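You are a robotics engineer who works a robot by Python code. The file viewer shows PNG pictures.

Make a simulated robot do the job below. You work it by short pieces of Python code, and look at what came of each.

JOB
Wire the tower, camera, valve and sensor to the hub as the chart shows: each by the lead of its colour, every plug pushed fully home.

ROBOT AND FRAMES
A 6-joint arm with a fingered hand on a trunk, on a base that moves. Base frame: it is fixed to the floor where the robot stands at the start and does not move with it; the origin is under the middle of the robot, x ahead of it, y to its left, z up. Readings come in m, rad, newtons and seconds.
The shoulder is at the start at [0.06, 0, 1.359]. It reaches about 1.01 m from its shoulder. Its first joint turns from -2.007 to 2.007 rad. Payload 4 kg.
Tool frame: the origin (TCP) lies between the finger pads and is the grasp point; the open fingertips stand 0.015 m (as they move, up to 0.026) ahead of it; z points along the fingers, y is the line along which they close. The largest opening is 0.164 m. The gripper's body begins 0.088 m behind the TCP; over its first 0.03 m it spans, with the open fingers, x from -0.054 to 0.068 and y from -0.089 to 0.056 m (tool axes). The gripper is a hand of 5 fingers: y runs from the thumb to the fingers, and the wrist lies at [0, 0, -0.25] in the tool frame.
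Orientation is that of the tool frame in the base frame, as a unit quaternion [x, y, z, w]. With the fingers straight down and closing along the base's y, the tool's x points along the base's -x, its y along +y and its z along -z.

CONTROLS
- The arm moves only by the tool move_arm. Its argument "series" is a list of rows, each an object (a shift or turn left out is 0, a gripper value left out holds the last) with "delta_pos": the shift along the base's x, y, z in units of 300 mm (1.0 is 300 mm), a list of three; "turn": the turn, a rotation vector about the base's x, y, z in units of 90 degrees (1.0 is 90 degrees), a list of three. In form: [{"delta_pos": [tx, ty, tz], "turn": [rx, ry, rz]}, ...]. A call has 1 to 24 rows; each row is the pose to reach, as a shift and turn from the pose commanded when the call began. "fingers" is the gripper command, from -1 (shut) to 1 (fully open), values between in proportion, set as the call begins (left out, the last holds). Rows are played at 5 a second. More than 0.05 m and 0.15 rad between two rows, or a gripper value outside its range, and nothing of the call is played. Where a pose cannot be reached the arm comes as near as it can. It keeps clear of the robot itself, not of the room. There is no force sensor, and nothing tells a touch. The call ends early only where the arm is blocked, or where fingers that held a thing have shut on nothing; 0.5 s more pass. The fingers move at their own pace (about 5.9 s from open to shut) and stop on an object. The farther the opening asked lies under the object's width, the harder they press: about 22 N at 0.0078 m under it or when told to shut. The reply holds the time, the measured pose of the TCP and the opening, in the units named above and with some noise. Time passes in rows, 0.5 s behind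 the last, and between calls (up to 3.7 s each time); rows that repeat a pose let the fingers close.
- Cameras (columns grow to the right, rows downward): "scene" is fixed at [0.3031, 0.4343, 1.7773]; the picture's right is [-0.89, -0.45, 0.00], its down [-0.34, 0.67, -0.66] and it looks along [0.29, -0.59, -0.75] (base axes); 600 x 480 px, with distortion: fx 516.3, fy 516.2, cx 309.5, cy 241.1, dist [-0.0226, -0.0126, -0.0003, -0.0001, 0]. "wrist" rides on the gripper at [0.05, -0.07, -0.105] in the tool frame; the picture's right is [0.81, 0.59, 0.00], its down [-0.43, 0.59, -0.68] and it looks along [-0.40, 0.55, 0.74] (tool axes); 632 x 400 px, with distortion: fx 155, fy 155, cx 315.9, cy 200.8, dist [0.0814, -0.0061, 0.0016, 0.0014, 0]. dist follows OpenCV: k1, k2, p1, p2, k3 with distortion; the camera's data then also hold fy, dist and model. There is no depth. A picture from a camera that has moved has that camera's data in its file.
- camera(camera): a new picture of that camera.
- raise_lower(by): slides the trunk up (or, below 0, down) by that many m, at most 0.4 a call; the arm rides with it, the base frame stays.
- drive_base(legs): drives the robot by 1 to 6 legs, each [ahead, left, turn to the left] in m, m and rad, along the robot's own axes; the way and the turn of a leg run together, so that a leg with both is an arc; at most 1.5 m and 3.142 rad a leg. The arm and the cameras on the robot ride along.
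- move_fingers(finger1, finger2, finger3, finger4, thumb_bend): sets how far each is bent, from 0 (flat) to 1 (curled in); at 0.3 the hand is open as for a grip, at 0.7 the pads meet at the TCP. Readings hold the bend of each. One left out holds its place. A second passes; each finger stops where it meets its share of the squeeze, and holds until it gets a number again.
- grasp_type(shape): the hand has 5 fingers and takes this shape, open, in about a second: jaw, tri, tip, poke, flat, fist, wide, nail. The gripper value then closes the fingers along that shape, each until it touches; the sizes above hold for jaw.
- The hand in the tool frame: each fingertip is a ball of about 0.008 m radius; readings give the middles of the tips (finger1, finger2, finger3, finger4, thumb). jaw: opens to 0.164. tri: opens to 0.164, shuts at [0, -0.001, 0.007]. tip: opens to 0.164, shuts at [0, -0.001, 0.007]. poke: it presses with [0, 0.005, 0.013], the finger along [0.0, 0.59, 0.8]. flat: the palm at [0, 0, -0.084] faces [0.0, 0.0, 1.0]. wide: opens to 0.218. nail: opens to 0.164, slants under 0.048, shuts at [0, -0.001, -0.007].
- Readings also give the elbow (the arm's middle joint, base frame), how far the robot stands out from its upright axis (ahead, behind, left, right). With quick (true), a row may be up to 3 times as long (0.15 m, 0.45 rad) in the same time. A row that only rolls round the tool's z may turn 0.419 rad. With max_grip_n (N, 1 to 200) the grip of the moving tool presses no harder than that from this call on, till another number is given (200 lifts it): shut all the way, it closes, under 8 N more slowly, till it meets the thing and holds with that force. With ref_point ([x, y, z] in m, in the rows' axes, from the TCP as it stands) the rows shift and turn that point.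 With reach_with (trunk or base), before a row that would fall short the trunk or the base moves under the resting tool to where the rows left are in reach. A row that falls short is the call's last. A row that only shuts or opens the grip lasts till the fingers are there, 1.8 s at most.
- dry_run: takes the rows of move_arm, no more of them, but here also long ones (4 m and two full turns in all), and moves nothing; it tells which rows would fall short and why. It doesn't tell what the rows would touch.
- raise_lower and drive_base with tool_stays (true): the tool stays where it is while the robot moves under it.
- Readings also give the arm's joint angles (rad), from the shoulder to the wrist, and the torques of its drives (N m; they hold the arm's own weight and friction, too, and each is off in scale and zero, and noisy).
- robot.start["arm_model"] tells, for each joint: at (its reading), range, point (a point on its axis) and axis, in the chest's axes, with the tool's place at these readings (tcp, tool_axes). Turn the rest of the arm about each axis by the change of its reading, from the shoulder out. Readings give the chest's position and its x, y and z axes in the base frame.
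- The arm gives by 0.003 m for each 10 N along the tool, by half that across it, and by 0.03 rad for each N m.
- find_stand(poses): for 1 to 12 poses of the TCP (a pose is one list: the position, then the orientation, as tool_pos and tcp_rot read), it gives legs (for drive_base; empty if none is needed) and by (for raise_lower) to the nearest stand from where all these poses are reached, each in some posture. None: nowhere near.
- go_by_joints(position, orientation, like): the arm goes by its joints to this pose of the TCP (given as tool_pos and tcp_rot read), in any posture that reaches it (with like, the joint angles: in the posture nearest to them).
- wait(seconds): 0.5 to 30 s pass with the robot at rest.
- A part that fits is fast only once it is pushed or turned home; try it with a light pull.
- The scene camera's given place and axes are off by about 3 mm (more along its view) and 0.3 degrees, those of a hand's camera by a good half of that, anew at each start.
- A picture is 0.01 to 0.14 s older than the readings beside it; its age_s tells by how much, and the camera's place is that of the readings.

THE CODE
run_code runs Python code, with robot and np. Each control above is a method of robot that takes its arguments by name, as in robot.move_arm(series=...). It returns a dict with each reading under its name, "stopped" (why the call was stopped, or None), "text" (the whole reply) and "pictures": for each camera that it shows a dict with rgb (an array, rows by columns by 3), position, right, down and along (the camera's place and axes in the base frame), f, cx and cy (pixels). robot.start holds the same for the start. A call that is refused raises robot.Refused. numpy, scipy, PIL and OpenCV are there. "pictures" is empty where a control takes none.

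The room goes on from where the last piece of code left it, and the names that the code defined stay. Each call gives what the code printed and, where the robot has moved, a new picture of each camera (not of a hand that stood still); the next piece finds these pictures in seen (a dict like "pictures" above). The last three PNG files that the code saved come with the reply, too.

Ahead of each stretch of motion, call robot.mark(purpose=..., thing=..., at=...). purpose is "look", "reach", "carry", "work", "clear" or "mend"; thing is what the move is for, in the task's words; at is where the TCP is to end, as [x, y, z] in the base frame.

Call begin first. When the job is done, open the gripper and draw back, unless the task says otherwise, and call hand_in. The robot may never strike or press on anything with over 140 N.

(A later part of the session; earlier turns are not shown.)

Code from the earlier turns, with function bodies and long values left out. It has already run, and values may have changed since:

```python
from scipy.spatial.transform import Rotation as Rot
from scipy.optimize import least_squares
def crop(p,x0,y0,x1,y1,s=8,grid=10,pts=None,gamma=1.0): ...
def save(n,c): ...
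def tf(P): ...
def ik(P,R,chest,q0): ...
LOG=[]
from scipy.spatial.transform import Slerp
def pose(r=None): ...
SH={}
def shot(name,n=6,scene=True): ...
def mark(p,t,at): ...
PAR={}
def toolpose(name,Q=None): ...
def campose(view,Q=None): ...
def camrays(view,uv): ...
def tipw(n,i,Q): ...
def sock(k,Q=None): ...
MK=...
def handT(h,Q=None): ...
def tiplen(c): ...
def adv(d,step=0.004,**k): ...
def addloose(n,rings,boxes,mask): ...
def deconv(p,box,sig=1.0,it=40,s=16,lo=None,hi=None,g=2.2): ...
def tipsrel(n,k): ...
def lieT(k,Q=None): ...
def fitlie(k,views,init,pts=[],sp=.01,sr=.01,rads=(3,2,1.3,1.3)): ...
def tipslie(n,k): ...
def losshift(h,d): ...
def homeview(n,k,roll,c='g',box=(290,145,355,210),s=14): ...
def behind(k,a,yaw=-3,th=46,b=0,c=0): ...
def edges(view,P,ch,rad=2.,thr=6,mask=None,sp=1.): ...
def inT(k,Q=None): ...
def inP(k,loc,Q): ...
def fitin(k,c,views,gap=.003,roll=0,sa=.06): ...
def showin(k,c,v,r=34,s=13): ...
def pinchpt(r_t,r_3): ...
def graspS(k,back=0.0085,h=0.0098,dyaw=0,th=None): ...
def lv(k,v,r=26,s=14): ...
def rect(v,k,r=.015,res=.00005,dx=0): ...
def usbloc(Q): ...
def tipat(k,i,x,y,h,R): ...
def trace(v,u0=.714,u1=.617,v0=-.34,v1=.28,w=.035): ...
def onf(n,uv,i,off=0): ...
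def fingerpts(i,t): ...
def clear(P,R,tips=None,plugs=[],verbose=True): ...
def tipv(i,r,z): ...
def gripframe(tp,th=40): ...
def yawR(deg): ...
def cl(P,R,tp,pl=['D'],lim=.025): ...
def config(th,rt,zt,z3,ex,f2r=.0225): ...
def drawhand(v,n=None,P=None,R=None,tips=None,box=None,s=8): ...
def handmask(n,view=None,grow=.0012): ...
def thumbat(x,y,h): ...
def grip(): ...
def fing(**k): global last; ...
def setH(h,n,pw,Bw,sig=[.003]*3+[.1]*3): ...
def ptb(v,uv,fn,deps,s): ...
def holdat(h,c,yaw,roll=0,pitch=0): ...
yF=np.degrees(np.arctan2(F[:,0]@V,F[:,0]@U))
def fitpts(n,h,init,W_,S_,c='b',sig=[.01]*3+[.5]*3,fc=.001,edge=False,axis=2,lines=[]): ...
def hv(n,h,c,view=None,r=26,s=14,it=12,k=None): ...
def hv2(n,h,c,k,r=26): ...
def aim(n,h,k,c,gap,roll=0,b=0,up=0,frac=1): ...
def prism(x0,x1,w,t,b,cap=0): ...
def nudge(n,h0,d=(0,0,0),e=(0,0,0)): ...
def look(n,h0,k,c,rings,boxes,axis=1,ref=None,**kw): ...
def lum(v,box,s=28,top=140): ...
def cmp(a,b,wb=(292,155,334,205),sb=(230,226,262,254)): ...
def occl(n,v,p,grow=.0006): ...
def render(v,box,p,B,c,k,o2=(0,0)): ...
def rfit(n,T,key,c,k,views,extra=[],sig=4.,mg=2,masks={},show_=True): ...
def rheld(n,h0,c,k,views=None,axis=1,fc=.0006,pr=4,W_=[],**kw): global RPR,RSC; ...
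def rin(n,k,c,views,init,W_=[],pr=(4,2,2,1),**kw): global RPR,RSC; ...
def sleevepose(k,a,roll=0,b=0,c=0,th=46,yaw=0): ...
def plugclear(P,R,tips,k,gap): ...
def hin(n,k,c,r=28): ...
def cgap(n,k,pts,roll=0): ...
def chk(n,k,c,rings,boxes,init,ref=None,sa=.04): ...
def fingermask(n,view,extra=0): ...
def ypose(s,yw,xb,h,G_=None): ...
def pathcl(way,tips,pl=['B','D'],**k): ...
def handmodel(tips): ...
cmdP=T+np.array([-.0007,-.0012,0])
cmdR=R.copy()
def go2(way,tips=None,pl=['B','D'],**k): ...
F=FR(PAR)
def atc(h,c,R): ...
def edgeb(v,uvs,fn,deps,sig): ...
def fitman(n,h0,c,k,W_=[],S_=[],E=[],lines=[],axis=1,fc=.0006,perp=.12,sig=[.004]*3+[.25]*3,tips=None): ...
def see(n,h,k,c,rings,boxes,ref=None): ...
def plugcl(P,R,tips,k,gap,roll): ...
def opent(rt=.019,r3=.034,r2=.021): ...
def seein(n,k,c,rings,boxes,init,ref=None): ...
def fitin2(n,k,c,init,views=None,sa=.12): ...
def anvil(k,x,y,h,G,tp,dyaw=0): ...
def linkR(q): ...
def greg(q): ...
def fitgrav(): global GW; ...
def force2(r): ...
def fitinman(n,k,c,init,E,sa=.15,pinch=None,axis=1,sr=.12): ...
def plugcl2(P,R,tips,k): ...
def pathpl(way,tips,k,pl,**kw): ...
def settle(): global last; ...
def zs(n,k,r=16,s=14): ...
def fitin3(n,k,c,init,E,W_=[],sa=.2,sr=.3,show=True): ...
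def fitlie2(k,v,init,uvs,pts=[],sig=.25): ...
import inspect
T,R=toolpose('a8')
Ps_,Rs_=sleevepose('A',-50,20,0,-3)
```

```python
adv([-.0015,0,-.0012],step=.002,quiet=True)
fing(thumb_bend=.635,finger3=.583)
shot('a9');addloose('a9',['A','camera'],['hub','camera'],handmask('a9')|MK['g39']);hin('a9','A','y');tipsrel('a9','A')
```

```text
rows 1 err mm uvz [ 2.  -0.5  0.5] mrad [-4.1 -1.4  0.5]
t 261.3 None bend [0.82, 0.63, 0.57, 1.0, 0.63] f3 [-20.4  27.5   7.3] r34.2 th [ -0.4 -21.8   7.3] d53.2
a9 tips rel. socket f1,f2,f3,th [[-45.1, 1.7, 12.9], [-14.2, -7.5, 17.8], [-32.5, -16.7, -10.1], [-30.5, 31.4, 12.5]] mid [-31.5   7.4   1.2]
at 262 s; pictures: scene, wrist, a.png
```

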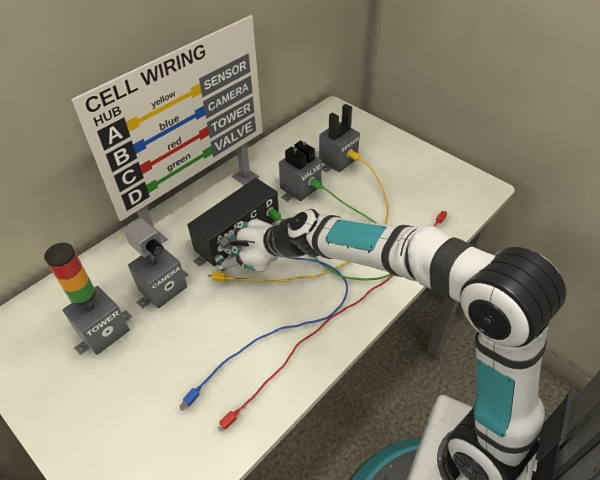

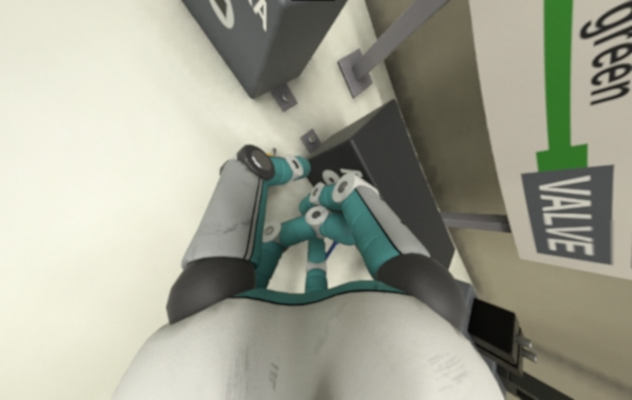

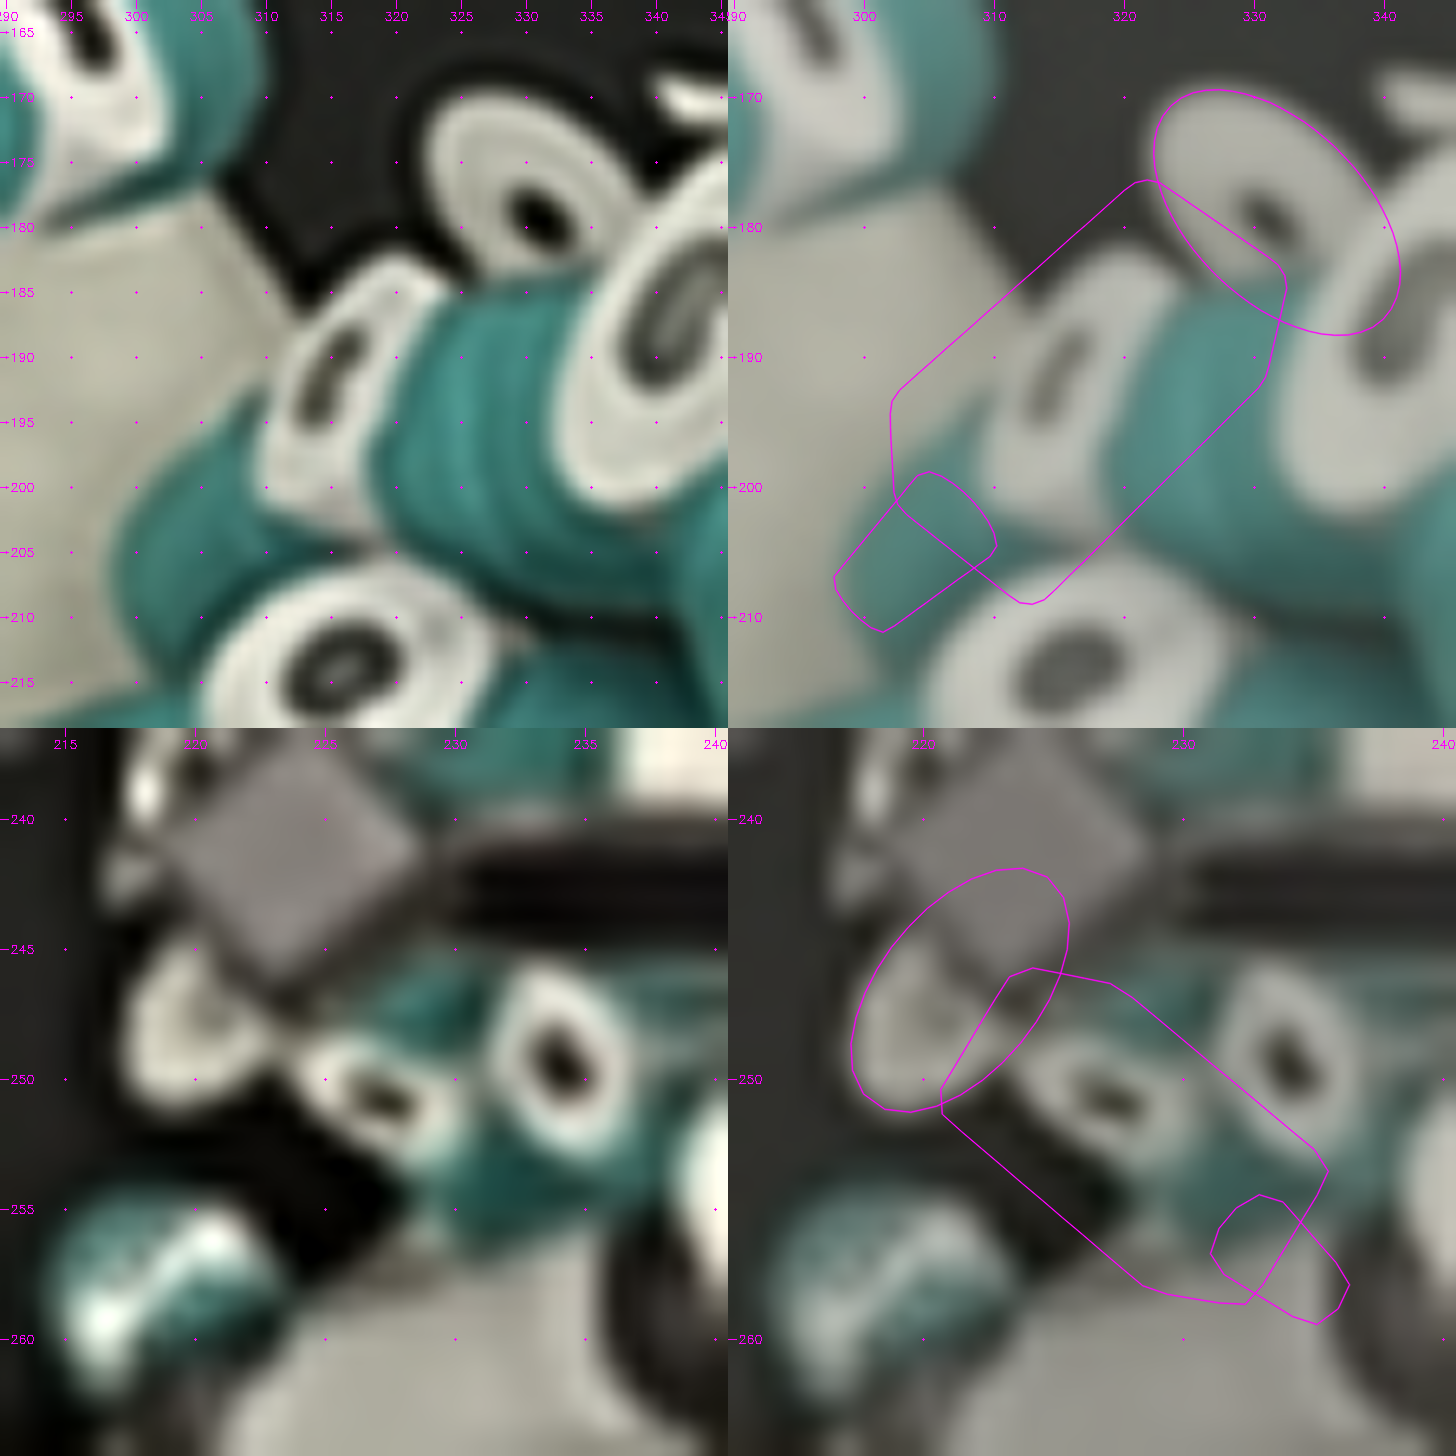

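```python
import linecache,re
ks=[k for k in linecache.cache if not k.startswith('/')]
print(len(ks),ks[:3],ks[-3:])
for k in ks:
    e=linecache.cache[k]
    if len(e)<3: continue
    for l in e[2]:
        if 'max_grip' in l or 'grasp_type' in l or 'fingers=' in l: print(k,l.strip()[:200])
print(last['text'][:1500])
```

```text
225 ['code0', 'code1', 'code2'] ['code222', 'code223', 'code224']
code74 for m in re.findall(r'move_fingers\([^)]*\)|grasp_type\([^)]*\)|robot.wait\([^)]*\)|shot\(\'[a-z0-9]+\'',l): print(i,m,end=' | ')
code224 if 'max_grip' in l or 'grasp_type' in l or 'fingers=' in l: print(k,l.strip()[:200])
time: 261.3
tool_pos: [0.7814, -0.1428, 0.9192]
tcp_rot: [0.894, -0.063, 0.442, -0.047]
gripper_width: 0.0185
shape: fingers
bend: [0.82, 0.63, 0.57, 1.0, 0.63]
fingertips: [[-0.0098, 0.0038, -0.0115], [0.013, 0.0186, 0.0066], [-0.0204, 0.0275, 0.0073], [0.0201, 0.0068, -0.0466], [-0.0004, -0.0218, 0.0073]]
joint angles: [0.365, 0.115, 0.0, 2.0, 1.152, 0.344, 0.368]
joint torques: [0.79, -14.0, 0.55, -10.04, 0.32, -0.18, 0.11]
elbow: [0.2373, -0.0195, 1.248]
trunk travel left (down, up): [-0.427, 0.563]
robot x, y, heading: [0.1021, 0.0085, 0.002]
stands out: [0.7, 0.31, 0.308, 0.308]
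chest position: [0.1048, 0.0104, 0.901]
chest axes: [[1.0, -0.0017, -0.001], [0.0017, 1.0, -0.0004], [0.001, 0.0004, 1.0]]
at 262 s; pictures: none, as the robot has not moved
```

```python
for k,L in(('sensor',['y6','y7','y8','y9','y10','y11']),('valve',['v4','v5','v6','v7','v8','v9','v10']),('B',['b12','b14','b15','b16','b17','b18']),('A',['a6','a7','a8'])):
    for n in L:
        if 'T'+n not in PAR: continue
        t=np.array([(tipw(n,i,PAR)-sock(k))@F for i in(0,2,4)])*1e3
        print(n,force2(SH[n]['r']),t.round(1).tolist())
save('/tmp/a.png',np.vstack([np.hstack([deconv(SH[n],(295,160,350,215),s=6,it=12,hi=220) for n in L]) for L in(['y7','y8','y9','y10','y11'],['v5','v6','v7','v9','v10'],['b12','b14','b16','b17','b18'])]))
```

```text
y6 [-0.6  0.2  0.6] [[-58.5, -1.8, 13.5], [-40.1, -12.0, -6.1], [-44.1, 11.0, 9.5]]
y7 [-0.2  0.   0.2] [[-58.3, -2.3, 13.8], [-40.3, -12.8, -6.7], [-43.7, 9.5, 9.6]]
y8 [ 0.3 -0.  -0.4] [[-48.5, -6.7, 13.6], [-29.2, -12.1, -6.7], [-31.1, 4.7, 15.3]]
y9 [ 1.1 -0.6 -0.2] [[-44.6, -7.4, 10.8], [-24.9, -11.7, -9.3], [-27.8, 4.9, 12.8]]
y10 [ 4.8 -0.5 -0.8] [[-39.3, -7.9, 12.8], [-20.8, -12.3, -10.0], [-22.8, 4.0, 14.6]]
y11 [-0.9 -0.2  0.4] [[-61.2, -7.1, 7.5], [-50.0, -33.9, -13.0], [-47.2, 20.6, 0.1]]
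v4 [-0.9  0.1  0.6] [[-62.2, -0.5, 13.8], [-42.4, -12.0, -8.8], [-44.9, 6.2, 16.0]]
v5 [1.4 0.2 0. ] [[-52.5, -3.3, 12.9], [-33.1, -11.1, -11.3], [-34.9, 5.5, 14.2]]
v6 [1.9 0.1 0.6] [[-47.3, -1.7, 13.1], [-27.9, -9.6, -11.1], [-29.7, 7.0, 14.3]]
v7 [ 5.1  0.8 -0.3] [[-42.4, -3.0, 12.9], [-23.0, -10.9, -11.9], [-25.6, 5.0, 13.8]]
v8 [ 5.6 -0.1  0.4] [[-42.9, 1.1, 11.8], [-20.7, -10.2, -12.1], [-24.5, 4.3, 14.4]]
v9 [10.2 -0.4  0.8] [[-42.5, 0.7, 12.9], [-18.8, -11.4, -10.3], [-22.5, 3.2, 16.3]]
v10 [ 0.   0.8 -0.4] [[-37.0, 3.8, 14.8], [-25.1, -23.6, -12.9], [-15.9, 26.7, 15.2]]
b12 [-0.6 -0.3 -0.4] [[-52.9, -7.8, 5.4], [-32.0, -2.0, -16.8], [-33.3, -10.5, 11.0]]
b14 [-1.4 -0.1  0.2] [[-54.2, -5.7, 9.9], [-35.2, -4.5, -14.7], [-35.7, -10.0, 14.7]]
b15 [3.3 0.3 1. ] [[-45.7, -5.0, 10.6], [-26.1, -4.5, -15.4], [-28.0, -9.4, 14.7]]
b16 [ 5.2  0.6 -0.5] [[-42.3, -5.9, 10.6], [-22.0, -3.0, -15.6], [-25.2, -9.0, 14.0]]
b17 [10.2  1.6 -0.2] [[-40.8, -4.1, 11.2], [-19.5, -3.1, -15.4], [-22.2, -9.2, 14.6]]
b18 [ 1.8 -1.2 -1.5] [[-39.2, -3.4, 14.6], [-28.0, -2.3, -20.1], [-16.6, 6.1, 30.7]]
a6 [-2.  -0.8  0.8] [[-53.2, -1.2, 11.9], [-32.9, -10.5, -11.2], [-36.9, 5.4, 14.3]]
a7 [ 1.1 -0.4 -0.6] [[-50.0, -2.0, 12.7], [-31.3, -10.6, -11.1], [-33.3, 4.6, 14.2]]
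a8 [ 1.6  0.2 -0.7] [[-46.8, -1.6, 13.7], [-28.0, -9.6, -10.1], [-30.1, 5.0, 15.3]]
at 262 s; pictures: a.png
```

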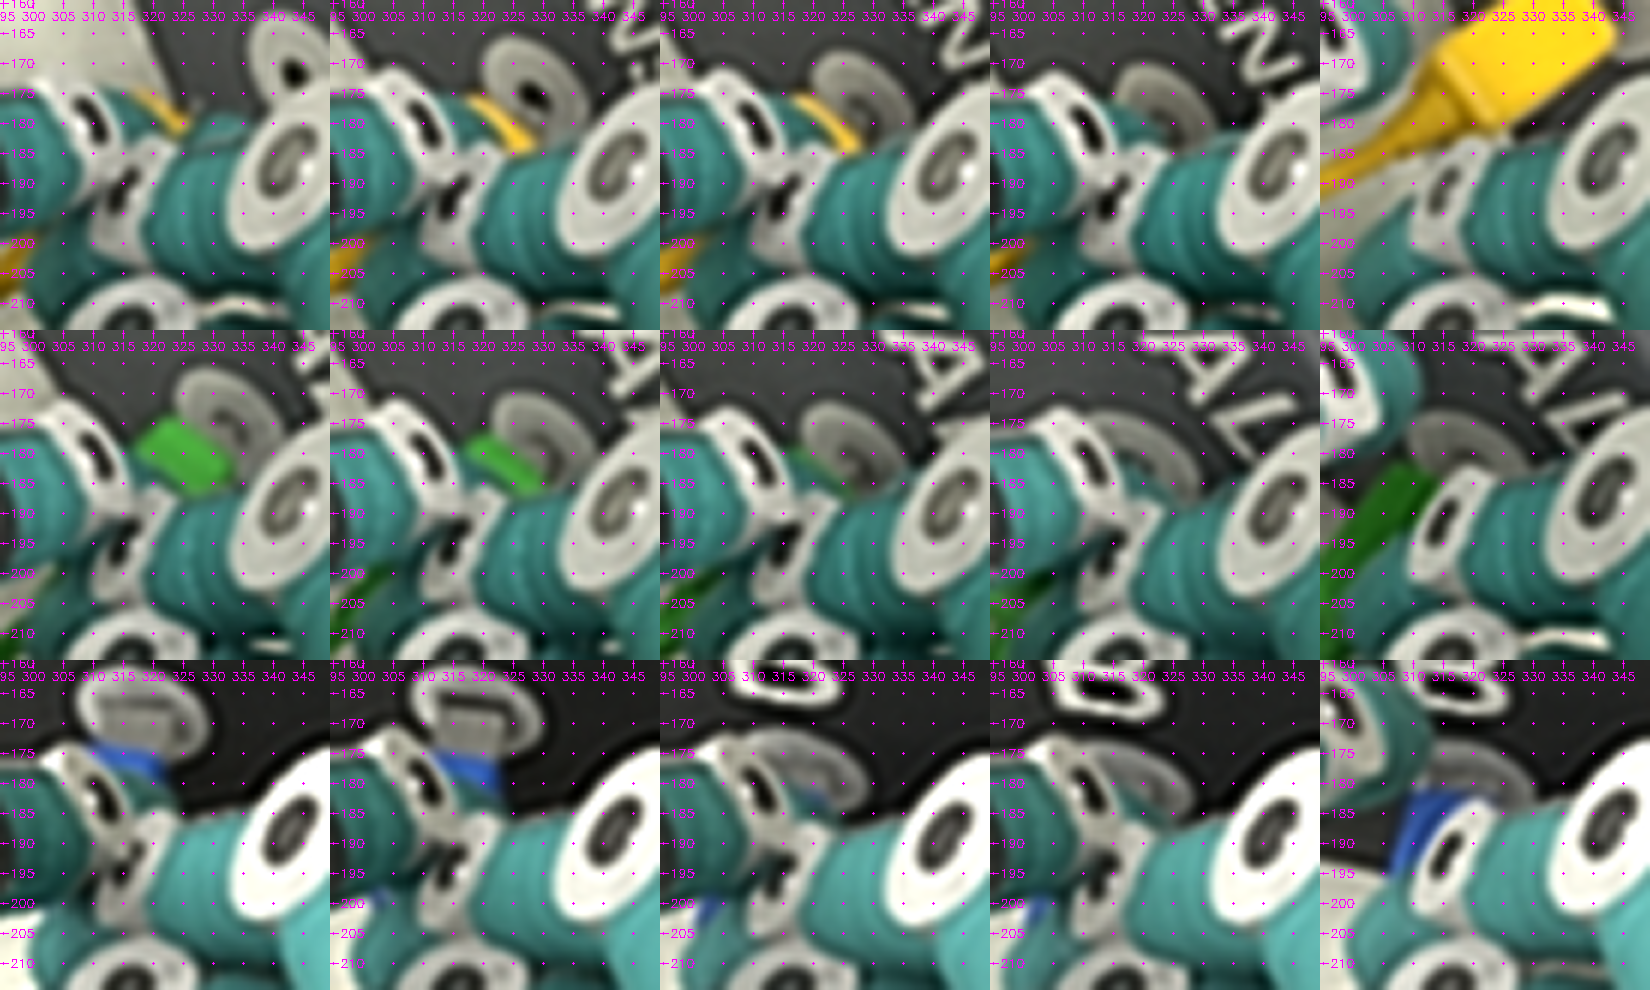

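```python
M=handmodel(np.array(SH['a5']['r']['fingertips']));a_,B_=handT('Ha5')
print(B_.round(2),a_.round(4))
for n in('f1','th','f3'): print(n,np.c_[(M[n][::max(1,len(M[n])//8),:3]-a_)@B_*1e3,M[n][::max(1,len(M[n])//8),3]*1e3].round(0).tolist())
```

```text
[[ 0.63  0.59  0.5 ]
 [ 0.21 -0.75  0.62]
 [ 0.75 -0.28 -0.6 ]] [-0.0055  0.0111  0.0141]
f1 [[-54.0, 78.0, 73.0, 13.0], [-38.0, 67.0, 55.0, 12.0], [-21.0, 55.0, 38.0, 12.0], [-21.0, 48.0, 33.0, 11.0], [-19.0, 35.0, 23.0, 10.0], [-18.0, 29.0, 18.0, 10.0], [-22.0, 19.0, 13.0, 9.0], [-27.0, 9.0, 9.0, 8.0], [-77.0, 84.0, 88.0, 15.0]]
th [[-88.0, 76.0, 31.0, 13.0], [-68.0, 67.0, 17.0, 12.0], [-47.0, 57.0, 3.0, 12.0], [-42.0, 51.0, 3.0, 11.0], [-31.0, 38.0, 4.0, 10.0], [-25.0, 32.0, 5.0, 10.0], [-18.0, 23.0, 5.0, 9.0], [-10.0, 15.0, 6.0, 8.0], [-109.0, 82.0, 49.0, 15.0]]
f3 [[-88.0, -2.0, 69.0, 13.0], [-68.0, -11.0, 53.0, 12.0], [-48.0, -19.0, 38.0, 12.0], [-42.0, -19.0, 32.0, 11.0], [-29.0, -20.0, 22.0, 10.0], [-23.0, -20.0, 17.0, 10.0], [-14.0, -17.0, 9.0, 9.0], [-5.0, -15.0, 2.0, 8.0], [-108.0, 8.0, 85.0, 15.0]]
at 262 s; pictures: none, as the robot has not moved
```

```python
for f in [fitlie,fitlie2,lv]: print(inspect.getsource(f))
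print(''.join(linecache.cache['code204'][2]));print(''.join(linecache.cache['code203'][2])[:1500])
save('/tmp/a.png',np.hstack([crop(SH['a9_s'],198,258,242,294,18,5),crop(SH['a9'],250,135,294,171,18,5)]))
save('/tmp/b.png',crop(SH['a9_s'],130,130,450,370,4,20))
```

```text
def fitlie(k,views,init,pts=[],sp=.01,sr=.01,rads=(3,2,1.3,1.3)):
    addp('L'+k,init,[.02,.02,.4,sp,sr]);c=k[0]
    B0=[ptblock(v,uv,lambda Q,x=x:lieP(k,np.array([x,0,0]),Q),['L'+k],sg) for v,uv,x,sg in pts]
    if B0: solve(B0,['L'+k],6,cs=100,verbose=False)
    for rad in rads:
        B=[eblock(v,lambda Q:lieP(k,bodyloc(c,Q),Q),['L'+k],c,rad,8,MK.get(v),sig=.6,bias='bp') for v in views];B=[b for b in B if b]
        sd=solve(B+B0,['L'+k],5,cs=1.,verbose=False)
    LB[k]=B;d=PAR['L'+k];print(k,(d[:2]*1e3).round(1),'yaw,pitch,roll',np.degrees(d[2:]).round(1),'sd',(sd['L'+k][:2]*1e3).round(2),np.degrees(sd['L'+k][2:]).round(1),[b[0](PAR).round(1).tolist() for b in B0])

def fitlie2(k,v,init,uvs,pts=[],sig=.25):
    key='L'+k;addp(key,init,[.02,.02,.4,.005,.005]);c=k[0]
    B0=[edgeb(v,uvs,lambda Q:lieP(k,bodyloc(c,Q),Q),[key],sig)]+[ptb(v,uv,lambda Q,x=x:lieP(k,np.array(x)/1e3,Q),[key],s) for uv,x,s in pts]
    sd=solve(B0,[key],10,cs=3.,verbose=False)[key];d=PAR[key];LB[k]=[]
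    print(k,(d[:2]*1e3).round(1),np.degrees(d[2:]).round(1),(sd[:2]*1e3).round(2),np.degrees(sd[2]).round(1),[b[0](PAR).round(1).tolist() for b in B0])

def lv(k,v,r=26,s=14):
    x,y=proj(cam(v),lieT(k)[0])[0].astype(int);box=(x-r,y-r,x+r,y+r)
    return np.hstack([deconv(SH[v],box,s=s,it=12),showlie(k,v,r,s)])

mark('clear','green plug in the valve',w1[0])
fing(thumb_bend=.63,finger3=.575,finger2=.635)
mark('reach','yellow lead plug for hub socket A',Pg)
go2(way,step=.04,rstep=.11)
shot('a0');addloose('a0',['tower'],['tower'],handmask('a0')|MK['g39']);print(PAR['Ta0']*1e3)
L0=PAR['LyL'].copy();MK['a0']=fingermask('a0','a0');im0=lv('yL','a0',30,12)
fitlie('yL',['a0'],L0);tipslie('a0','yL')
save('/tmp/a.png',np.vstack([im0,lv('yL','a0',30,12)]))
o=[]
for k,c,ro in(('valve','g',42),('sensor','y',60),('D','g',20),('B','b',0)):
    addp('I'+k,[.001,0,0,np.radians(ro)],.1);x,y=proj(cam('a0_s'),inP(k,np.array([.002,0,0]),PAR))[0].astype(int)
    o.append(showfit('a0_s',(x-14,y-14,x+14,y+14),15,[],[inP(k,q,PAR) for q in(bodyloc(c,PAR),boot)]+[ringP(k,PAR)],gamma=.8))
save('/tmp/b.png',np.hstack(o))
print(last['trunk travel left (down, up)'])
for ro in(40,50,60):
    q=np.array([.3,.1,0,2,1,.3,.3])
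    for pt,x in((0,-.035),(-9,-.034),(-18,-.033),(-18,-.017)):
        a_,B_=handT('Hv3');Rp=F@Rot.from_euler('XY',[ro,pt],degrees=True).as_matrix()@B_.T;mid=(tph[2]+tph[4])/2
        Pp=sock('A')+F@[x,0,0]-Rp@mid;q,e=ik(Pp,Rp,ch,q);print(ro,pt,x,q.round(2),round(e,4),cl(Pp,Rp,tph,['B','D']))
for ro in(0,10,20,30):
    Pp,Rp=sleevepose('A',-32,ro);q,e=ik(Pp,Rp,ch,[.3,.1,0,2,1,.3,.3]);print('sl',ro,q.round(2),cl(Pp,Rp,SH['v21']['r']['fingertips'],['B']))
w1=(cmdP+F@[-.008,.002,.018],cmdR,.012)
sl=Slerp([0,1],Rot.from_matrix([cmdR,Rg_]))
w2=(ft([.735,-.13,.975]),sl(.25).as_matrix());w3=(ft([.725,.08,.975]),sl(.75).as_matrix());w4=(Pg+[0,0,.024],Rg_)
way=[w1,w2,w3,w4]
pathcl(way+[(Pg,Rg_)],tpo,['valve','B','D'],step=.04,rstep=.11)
at 262 s; pictures: a.png, b.png
```

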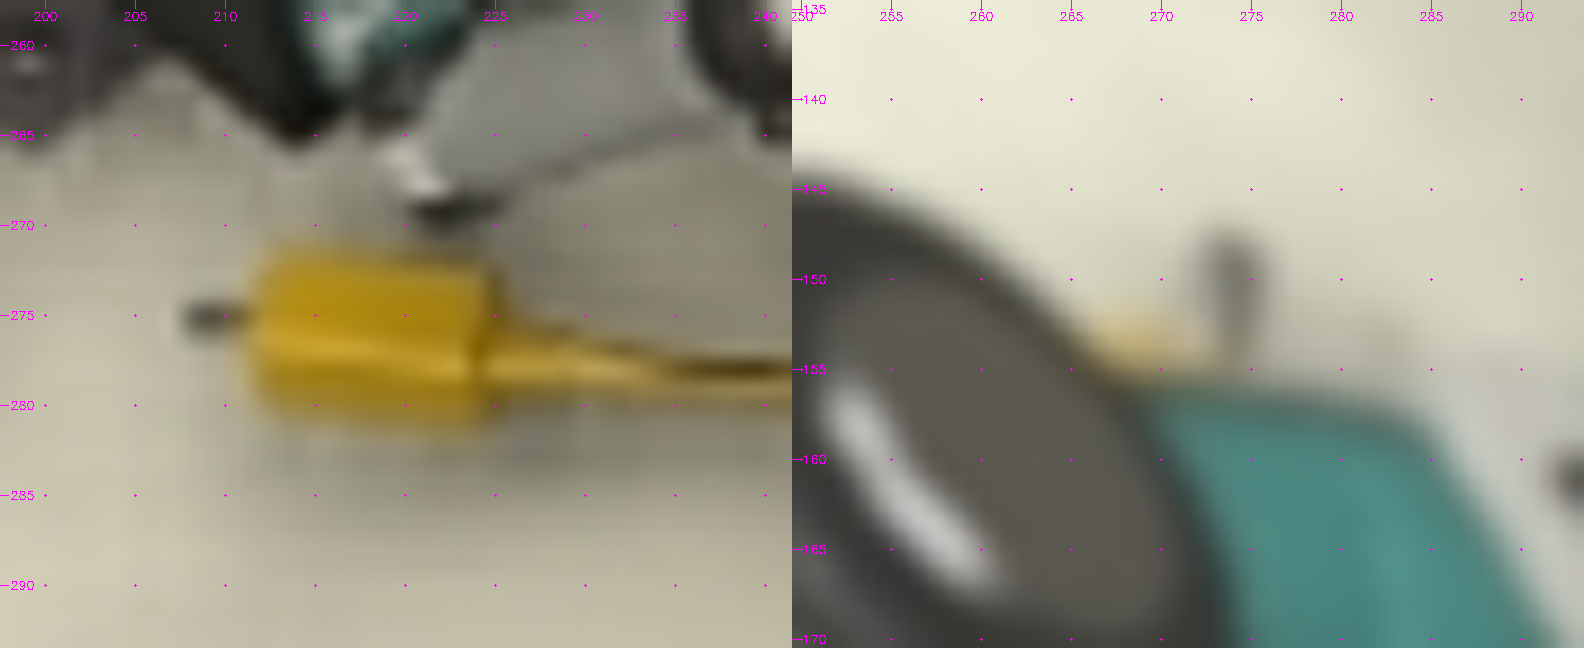

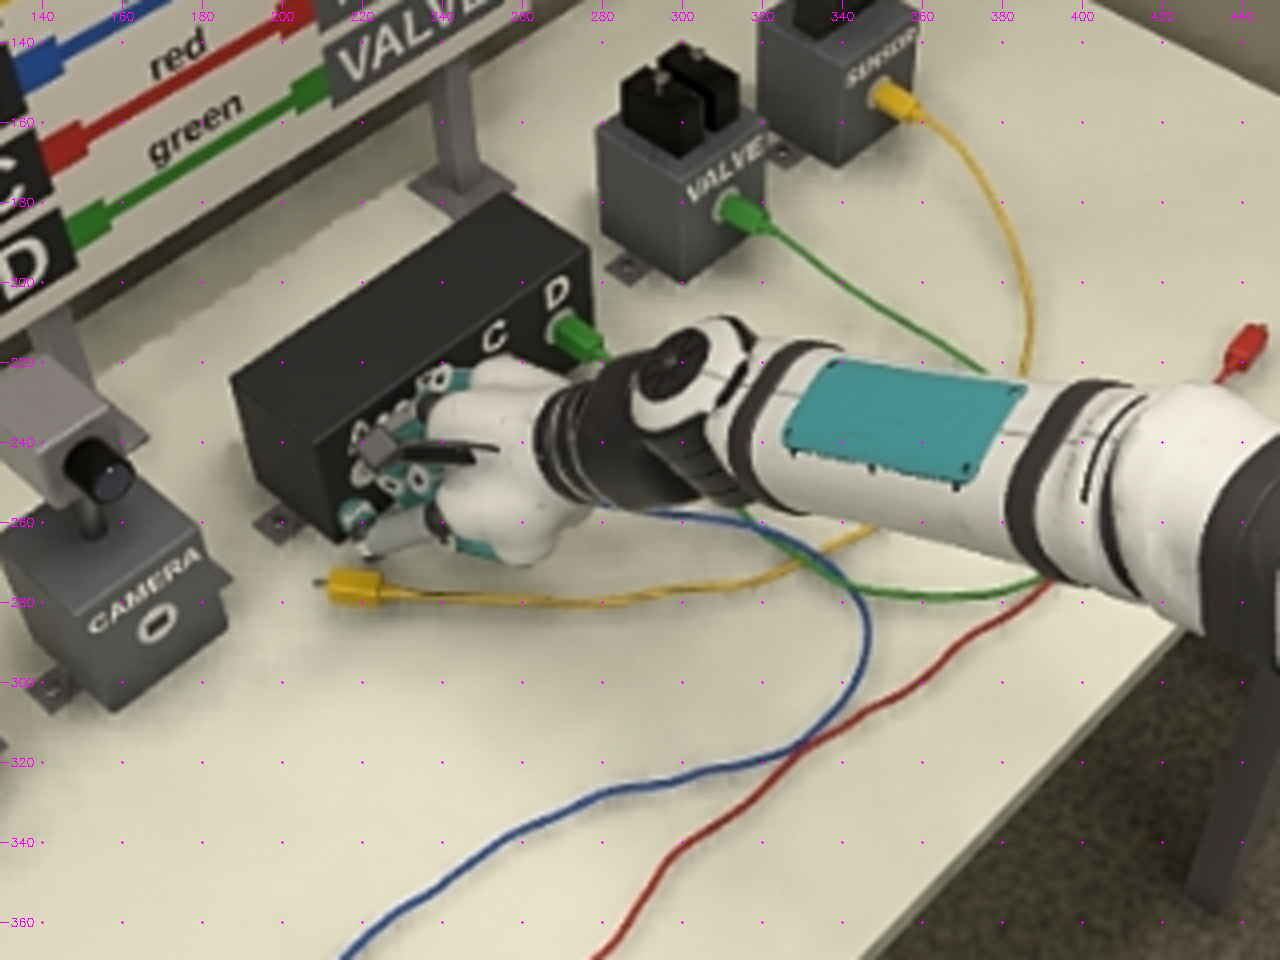

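```python
p0,R0=campose('a9_s',PAR);d=R0@camrays('a9_s',(218,276.4))[0];c0=p0+d*(PAR['zt'][0]+.0076-p0[2])/d[2];print(tf(c0))
fitlie('yL',['a9_s'],[*tf(c0)[:2],np.radians(40),0,0],pts=[('a9',(274,149.6),.02225,.4),('a9_s',(208.8,275.1),.02225,.4)])
save('/tmp/a.png',np.vstack([lv('yL','a9_s',16,20),lv('yL','a9',16,20)]))
TF=np.array([[-10.7,5.6,-14],[13,18.6,6.6],[-18,22.5,12.8],[20.1,6.8,-46.6],[0,1.5,-.3]])/1e3
TO=TF.copy();TO[2]=[-.0204,.0279,.0068];TO[4]=[0,.001,.0005]
def cornerG(th,dx=11.4,dz=2.):
    # plug axes in the tool frame; thumb is dx behind and dz above finger 3, tool z is th from the plug's axis
    l=TF[4]-TF[2];D=np.linalg.norm(l)*1e3;lp=np.array([-dx,np.sqrt(D*D-dx*dx-dz*dz),dz])/D
    r=least_squares(lambda v:np.r_[Rot.from_rotvec(v).as_matrix()@lp-l/D*1e3,Rot.from_rotvec(v).as_matrix()[2,0]-np.cos(np.radians(th))],Rot.from_matrix(handT('Ha5')[1]).as_rotvec())
    return Rot.from_rotvec(r.x).as_matrix()
for th in(41,46,50,55):
  for dz in(1,3):
    Gc=cornerG(th,dz=dz);Pg,Rg_=anvil('yL',-.0194,.0141,.0088+dz/1e3,Gc,TF);p,B=lieT('yL')
    M=handmodel(TF);a_=Rg_.T@(p-Pg)
    Rh=yawR(yF)@Rot.from_euler('x',35,degrees=True).as_matrix()@Gc.T;Ph=sock('A')-F@[.016,0,0]-Rh@a_
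    print(th,dz,'toolz',Gc[2].round(2),'tips',((TF[[0,1,2]]-a_)@Gc*1e3).round(1).tolist(),'open f3',((TO[2]-a_)@Gc*1e3).round(1),'\n  thumb-table',round(((Pg+M['th'][:,:3]@Rg_.T)[:,2]-M['th'][:,3]-PAR['zt'][0]).min()*1e3,1),cl(Pg,Rg_,TO,['B','D']),'home',cl(Ph,Rh,TF,['B']))
```

```text
[0.78811107 0.11480064 0.86828258]
yL [786.5 114.1] yaw,pitch,roll [33.2 -0.1 -0.1] sd [0.42 0.38] [1.5 0.6 0.6] [[-0.2, 0.5], [0.4, 0.6]]
41 1 toolz [ 0.75 -0.14 -0.64] tips [[-32.8, 5.0, 9.7], [-0.2, 13.8, 14.0], [-8.0, -14.3, 1.2]] open f3 [-11.1 -18.5   7.8] 
  thumb-table -3.9 {'table': (-3.7, 'th'), 'plugB': (20.9, 'f3')} home {'hub': (7.4, 'f2'), 'plugB': (-1.5, 'f3')}
41 3 toolz [ 0.75 -0.09 -0.65] tips [[-32.8, 4.5, 11.1], [-0.2, 13.0, 16.0], [-8.0, -14.1, 1.2]] open f3 [-11.1 -18.8   7.4] 
  thumb-table 0.1 {'table': (0.3, 'th'), 'hub': (24.5, 'f3'), 'plugB': (17.8, 'f3')} home {'hub': (7.4, 'f2'), 'plugB': (-2.2, 'f3')}
46 1 toolz [ 0.69 -0.16 -0.7 ] tips [[-32.0, 5.2, 11.2], [0.8, 14.3, 12.3], [-8.0, -14.3, 1.2]] open f3 [-10.5 -18.3   8.2] 
  thumb-table -0.6 {'table': (-0.3, 'th'), 'hub': (23.9, 'f3'), 'plugB': (24.2, 'f3')} home {'hub': (4.4, 'f2'), 'plugB': (-2.3, 'f3')}
46 3 toolz [ 0.69 -0.11 -0.71] tips [[-32.0, 4.6, 12.6], [0.8, 13.5, 14.3], [-8.0, -14.1, 1.2]] open f3 [-10.5 -18.6   7.9] 
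  thumb-table 3.1 {'table': (2.7, 'th'), 'hub': (23.0, 'f3'), 'plugB': (20.9, 'f3')} home {'hub': (4.4, 'f2'), 'plugB': (-3.4, 'f3')}
50 1 toolz [ 0.64 -0.18 -0.75] tips [[-31.3, 5.5, 12.4], [1.4, 14.6, 10.8], [-8.0, -14.3, 1.2]] open f3 [-10.  -18.1   8.4] 
  thumb-table 1.4 {'table': (0.9, 'th'), 'hub': (22.7, 'f3')} home {'hub': (2.0, 'f2'), 'plugB': (-2.2, 'f3')}
50 3 toolz [ 0.64 -0.12 -0.76] tips [[-31.3, 4.8, 13.7], [1.4, 14.0, 12.8], [-8.0, -14.1, 1.2]] open f3 [-10.  -18.4   8.2] 
  thumb-table 3.8 {'table': (2.9, 'th'), 'hub': (21.8, 'f3'), 'plugB': (24.1, 'f3')} home {'hub': (2.0, 'f2'), 'plugB': (-3.8, 'f3')}
55 1 toolz [ 0.57 -0.2  -0.79] tips [[-30.2, 5.8, 13.7], [2.1, 14.9, 8.8], [-8.0, -14.3, 1.2]] open f3 [ -9.3 -17.8   8.7] 
  thumb-table 1.8 {'table': (0.9, 'th'), 'hub': (21.2, 'f3')} home {'hub': (-0.7, 'f2'), 'plugB': (-1.5, 'f3')}
55 3 toolz [ 0.57 -0.15 -0.81] tips [[-30.2, 5.0, 15.1], [2.1, 14.5, 10.9], [-8.0, -14.1, 1.2]] open f3 [ -9.3 -18.2   8.4] 
  thumb-table 3.8 {'table': (2.9, 'th'), 'hub': (20.2, 'f3')} home {'hub': (-0.7, 'f2'), 'plugB': (-3.3, 'f3')}
at 262 s; pictures: a.png
```

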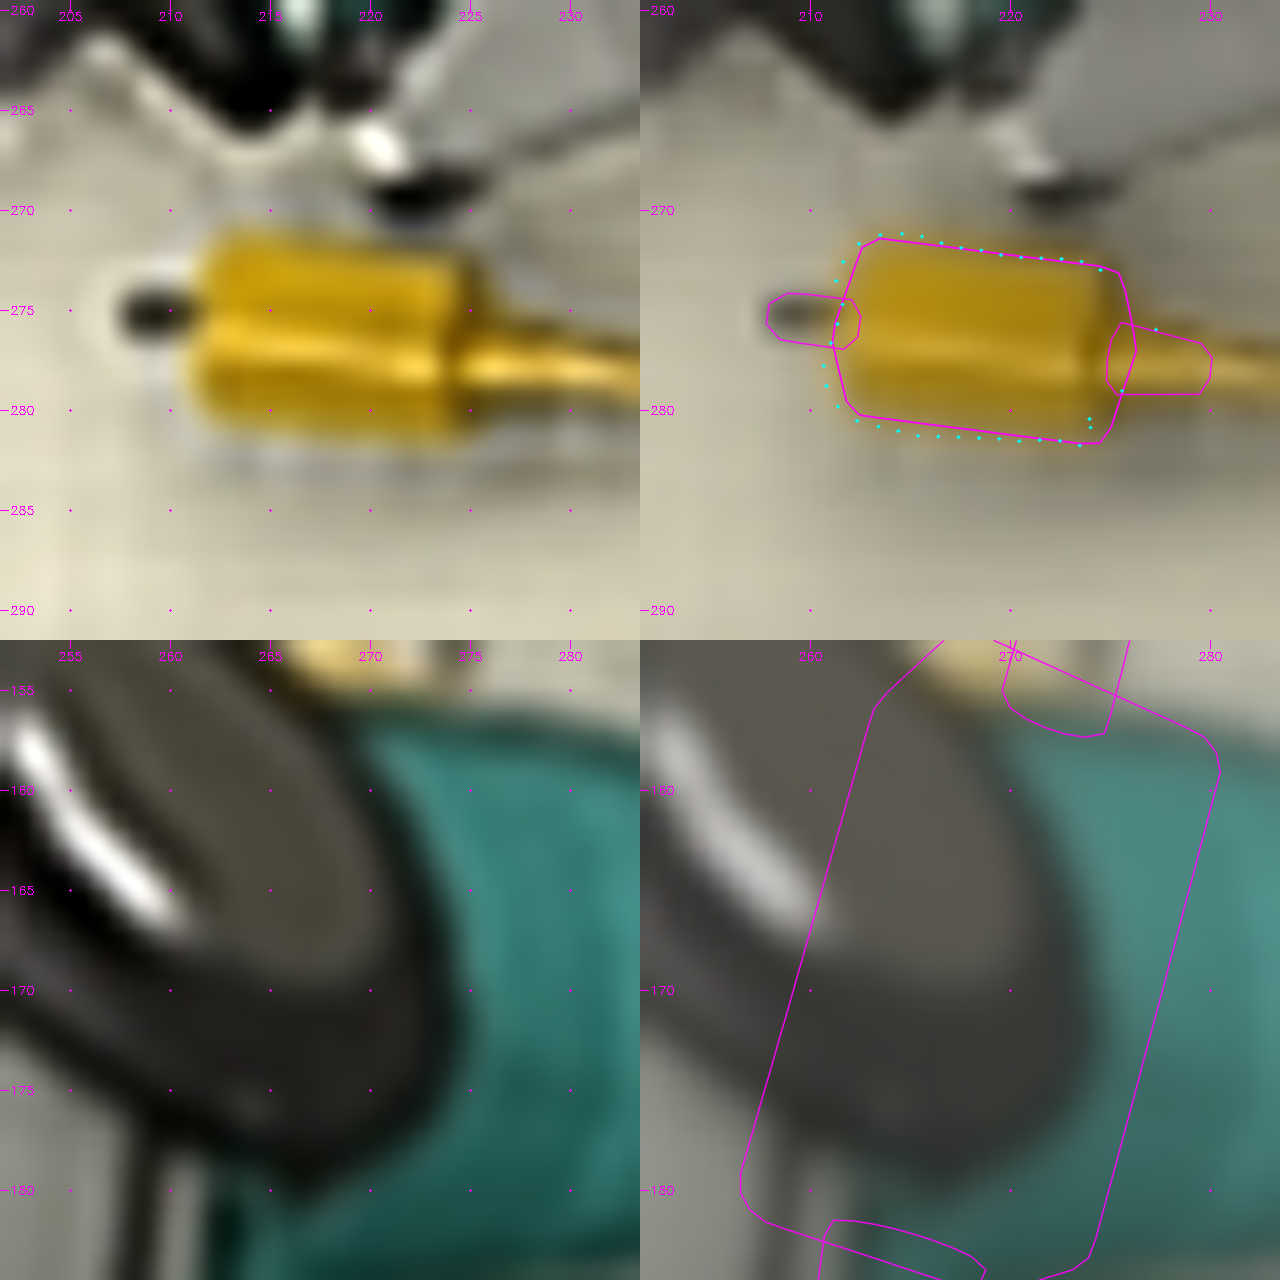

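```python
TF[2]=[-.0173,.0238,.0124];TF[1]=tipv(1,.024,.007);TO[1]=TF[1]
ch=np.array(last['chest position'])
for th,dz in((43,2.5),(46,2)):
    Gc=cornerG(th,dz=dz);Pg,Rg_=anvil('yL',-.0194,.0141,.0086+dz/1e3,Gc,TF);p,B=lieT('yL');M=handmodel(TF);a_=Rg_.T@(p-Pg)
    print(th,dz,'toolz',Gc[2].round(2),'tips',((TF[[0,1,2]]-a_)@Gc*1e3).round(1).tolist(),'open f3',((TO[2]-a_)@Gc*1e3).round(1),cl(Pg,Rg_,TO,['B','D']))
    for ro in(0,10,20,30,45,60,75):
        Rh=yawR(yF)@Rot.from_euler('x',ro,degrees=True).as_matrix()@Gc.T;Ph=sock('A')-F@[.016,0,0]-Rh@a_
        print(' ',ro,cl(Ph,Rh,TF,['B']),[ik(Ph,Rh,ch+[0,0,dzz],last['joint angles'])[0].round(2).tolist()[4:] for dzz in(0,-.12)])
```

```text
43 2.5 toolz [ 0.73 -0.09 -0.68] tips [[-32.7, 4.6, 10.7], [1.4, 12.7, 15.3], [-8.0, -14.6, 1.0]] open f3 [-11.7 -19.    5.9] {'table': (1.5, 'th'), 'hub': (24.6, 'f3'), 'plugB': (17.7, 'f3')}
  0 {'hub': (5.5, 'f2'), 'plugB': (9.5, 'f3')} [[-0.69, 0.29, 1.46], [-0.36, 0.55, 1.1]]
  10 {'hub': (5.5, 'f2'), 'plugB': (5.2, 'f3')} [[-0.08, 0.23, 0.94], [-0.04, 0.52, 0.9]]
  20 {'hub': (5.5, 'f2'), 'plugB': (0.5, 'f3')} [[0.62, 0.26, 0.35], [0.3, 0.53, 0.69]]
  30 {'hub': (5.5, 'f2'), 'plugB': (-2.3, 'f3')} [[1.05, 0.37, 0.02], [0.62, 0.57, 0.5]]
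  45 {'hub': (5.5, 'f2'), 'plugB': (-2.9, 'f3')} [[1.39, 0.57, -0.17], [1.01, 0.67, 0.3]]
  60 {'table': (21.8, 'f3'), 'hub': (5.5, 'f2'), 'plugB': (-1.7, 'f3')} [[1.6, 0.77, -0.22], [1.31, 0.81, 0.19]]
  75 {'table': (14.3, 'f3'), 'hub': (5.5, 'f2'), 'plugB': (4.8, 'f3')} [[1.75, 0.98, -0.21], [1.55, 0.95, 0.14]]
46 2 toolz [ 0.69 -0.12 -0.71] tips [[-32.3, 4.8, 11.2], [2.0, 13.2, 13.8], [-8.0, -14.6, 1.0]] open f3 [-11.4 -18.9   6.3] {'table': (1.6, 'th'), 'hub': (24.0, 'f3'), 'plugB': (20.1, 'f3')}
  0 {'hub': (3.7, 'f2'), 'plugB': (10.5, 'f3')} [[-0.62, 0.37, 1.35], [-0.36, 0.63, 1.07]]
  10 {'hub': (3.7, 'f2'), 'plugB': (6.0, 'f3')} [[-0.13, 0.31, 0.96], [-0.07, 0.6, 0.9]]
  20 {'hub': (3.7, 'f2'), 'plugB': (1.3, 'f3')} [[0.43, 0.33, 0.5], [0.24, 0.6, 0.71]]
  30 {'hub': (3.7, 'f2'), 'plugB': (-2.7, 'f3')} [[0.86, 0.41, 0.17], [0.53, 0.64, 0.54]]
  45 {'hub': (3.7, 'f2'), 'plugB': (-3.8, 'f3')} [[1.25, 0.59, -0.07], [0.92, 0.73, 0.35]]
  60 {'table': (22.8, 'f3'), 'hub': (3.7, 'f2'), 'plugB': (-3.6, 'f3')} [[1.49, 0.79, -0.16], [1.22, 0.85, 0.23]]
  75 {'table': (15.9, 'f3'), 'hub': (3.7, 'f2'), 'plugB': (2.3, 'f3')} [[1.66, 0.99, -0.17], [1.47, 0.99, 0.17]]
at 262 s; pictures: none, as the robot has not moved
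```

```python
Gc=cornerG(45,dz=2.2);Pg,Rg_=anvil('yL',-.0194,.0146,.0108,Gc,TF);p,B=lieT('yL');a_=Rg_.T@(p-Pg)
print(tf(Pg-cmdP)*1e3,np.degrees(Rot.from_matrix(Rg_@cmdR.T).magnitude()))
sl=Slerp([0,1],Rot.from_matrix([cmdR,Rg_]))
way=[(cmdP+F@[-.016,.012,.002],sl(.2).as_matrix(),.012),(Pg+[0,0,.024],Rg_)]
tpo_=np.array(last['fingertips'])
pathcl(way,tpo_,['B','D'],step=.02,rstep=.11)
Rh=yawR(yF)@Gc.T;Ph=sock('A')-F@[.033,0,0]-Rh@a_
pathcl(way+[(Pg,Rg_),(Pg+[0,0,.014],Rg_),(Ph,Rh)],TO,['B','D'],step=.02,rstep=.08)
```

```text
[-27.3607887   36.79476957 -48.21422386] 72.02607749317036
{'hub': (11.7, 'f2', 0), 'plugB': (5.5, 'f3', 0), 'table': (7.5, 'th', 11)}
12 rows min [ 0.31  0.08  0.    2.01  0.88  0.36 -0.6 ] max [0.36 0.12 0.   2.03 1.15 0.42 0.31] maxstep 0.09 err 0.0
{'hub': (9.4, 'f2', 0), 'plugB': (4.5, 'f3', 0), 'table': (5.7, 'th', 16)}
25 rows min [ 0.15  0.07  0.    2.   -0.66  0.24 -0.7 ] max [0.37 0.14 0.   2.04 1.15 0.42 1.41] maxstep 0.38 err 0.0
at 262 s; pictures: none, as the robot has not moved
```

```python
mark('mend','fallen yellow plug',Pg)
way=[(cmdP+F@[-.016,.012,.002],sl(.2).as_matrix(),.012),(Pg+[0,0,.027],Rg_)]
go2(way,step=.02,rstep=.12)
r=robot.raise_lower(by=-.12,tool_stays=True);last=r;LOG.append({k:v for k,v in r.items() if k!='pictures'});print(r['text'])
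print((tf(pose()[0]-cmdP)*1e3).round(1),(Rot.from_matrix(pose()[1]@cmdR.T).as_rotvec()*1e3).round(1))
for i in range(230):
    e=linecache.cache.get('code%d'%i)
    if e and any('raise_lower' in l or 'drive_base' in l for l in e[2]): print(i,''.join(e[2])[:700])
```

```text
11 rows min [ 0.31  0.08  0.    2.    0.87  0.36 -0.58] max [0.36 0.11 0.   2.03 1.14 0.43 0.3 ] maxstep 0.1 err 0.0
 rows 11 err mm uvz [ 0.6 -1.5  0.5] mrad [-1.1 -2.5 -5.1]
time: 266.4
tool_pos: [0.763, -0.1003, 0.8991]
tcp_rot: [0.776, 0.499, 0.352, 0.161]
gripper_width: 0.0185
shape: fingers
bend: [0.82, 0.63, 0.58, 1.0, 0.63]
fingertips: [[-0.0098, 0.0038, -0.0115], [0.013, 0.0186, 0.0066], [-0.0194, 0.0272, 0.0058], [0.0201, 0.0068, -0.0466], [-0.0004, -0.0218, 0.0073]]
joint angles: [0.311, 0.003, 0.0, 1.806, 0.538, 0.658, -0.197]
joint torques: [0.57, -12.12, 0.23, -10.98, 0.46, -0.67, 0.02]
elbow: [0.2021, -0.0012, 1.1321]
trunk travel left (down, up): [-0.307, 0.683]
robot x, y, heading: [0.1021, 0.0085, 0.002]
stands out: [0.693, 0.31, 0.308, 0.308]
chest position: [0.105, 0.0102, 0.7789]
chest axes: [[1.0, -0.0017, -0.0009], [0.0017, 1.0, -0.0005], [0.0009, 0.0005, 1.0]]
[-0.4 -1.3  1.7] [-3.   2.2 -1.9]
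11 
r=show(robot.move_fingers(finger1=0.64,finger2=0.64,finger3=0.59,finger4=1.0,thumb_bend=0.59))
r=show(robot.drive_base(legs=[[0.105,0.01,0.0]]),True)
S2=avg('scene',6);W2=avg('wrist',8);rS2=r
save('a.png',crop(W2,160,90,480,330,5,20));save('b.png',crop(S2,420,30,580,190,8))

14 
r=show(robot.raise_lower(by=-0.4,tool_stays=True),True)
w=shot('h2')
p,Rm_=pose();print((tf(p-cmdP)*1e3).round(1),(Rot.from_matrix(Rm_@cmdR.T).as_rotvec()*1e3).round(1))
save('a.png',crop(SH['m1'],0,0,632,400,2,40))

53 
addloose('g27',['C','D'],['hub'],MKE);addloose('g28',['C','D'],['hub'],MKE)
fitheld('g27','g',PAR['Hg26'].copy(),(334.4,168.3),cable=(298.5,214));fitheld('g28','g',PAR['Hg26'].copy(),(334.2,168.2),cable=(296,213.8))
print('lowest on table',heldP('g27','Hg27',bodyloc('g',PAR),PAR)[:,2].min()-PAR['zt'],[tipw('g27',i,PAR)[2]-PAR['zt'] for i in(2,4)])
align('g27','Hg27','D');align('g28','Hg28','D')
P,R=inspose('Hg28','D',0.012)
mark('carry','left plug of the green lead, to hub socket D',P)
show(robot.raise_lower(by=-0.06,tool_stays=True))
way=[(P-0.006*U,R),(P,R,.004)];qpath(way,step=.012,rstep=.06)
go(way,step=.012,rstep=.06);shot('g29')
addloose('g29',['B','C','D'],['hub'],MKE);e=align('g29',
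at 266 s; pictures: scene, wrist
```

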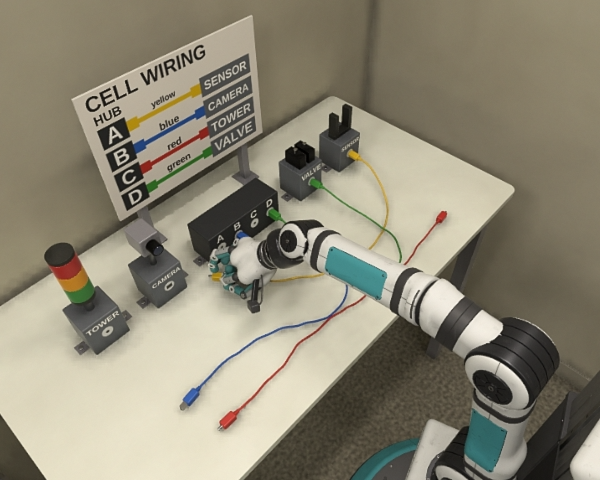

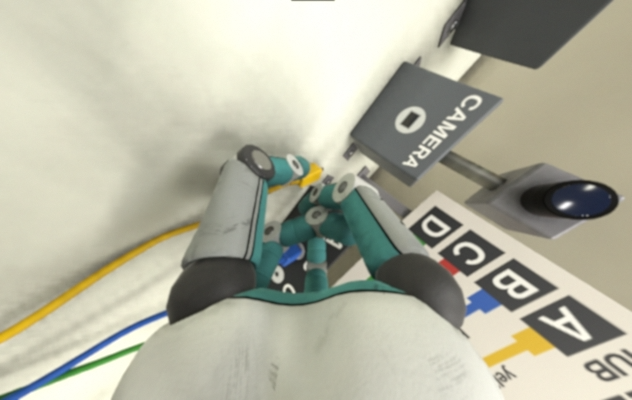

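```python
shot('a10');addloose('a10',['camera'],['camera','tower'],handmask('a10')|MK['g39']);print((PAR['Ta10']*1e3).round(1))
L0=PAR['LyL'].copy();MK['a10']=fingermask('a10','a10');im0=lv('yL','a10',24,15);tipslie('a10','yL')
fitlie('yL',['a10'],L0);tipslie('a10','yL')
save('/tmp/a.png',np.vstack([im0,lv('yL','a10',24,15)]))
```

```text
[ 0.6 -0.5 -0.2  0.5 -0.5 -1.1]
tips in plug f1,f2,f3,th [[-31.7, 5.3, 37.2], [-0.0, 11.6, 42.2], [-12.7, -18.7, 35.4], [-26.4, 26.5, 12.3]]
yL [786.3 113.9] yaw,pitch,roll [31.9  0.1 -0. ] sd [0.43 0.2 ] [1.5 0.5 0.6] []
tips in plug f1,f2,f3,th [[-31.6, 4.6, 37.1], [-0.2, 11.6, 42.2], [-12.1, -19.0, 35.3], [-26.8, 25.9, 12.2]]
at 266 s; pictures: a.png
```

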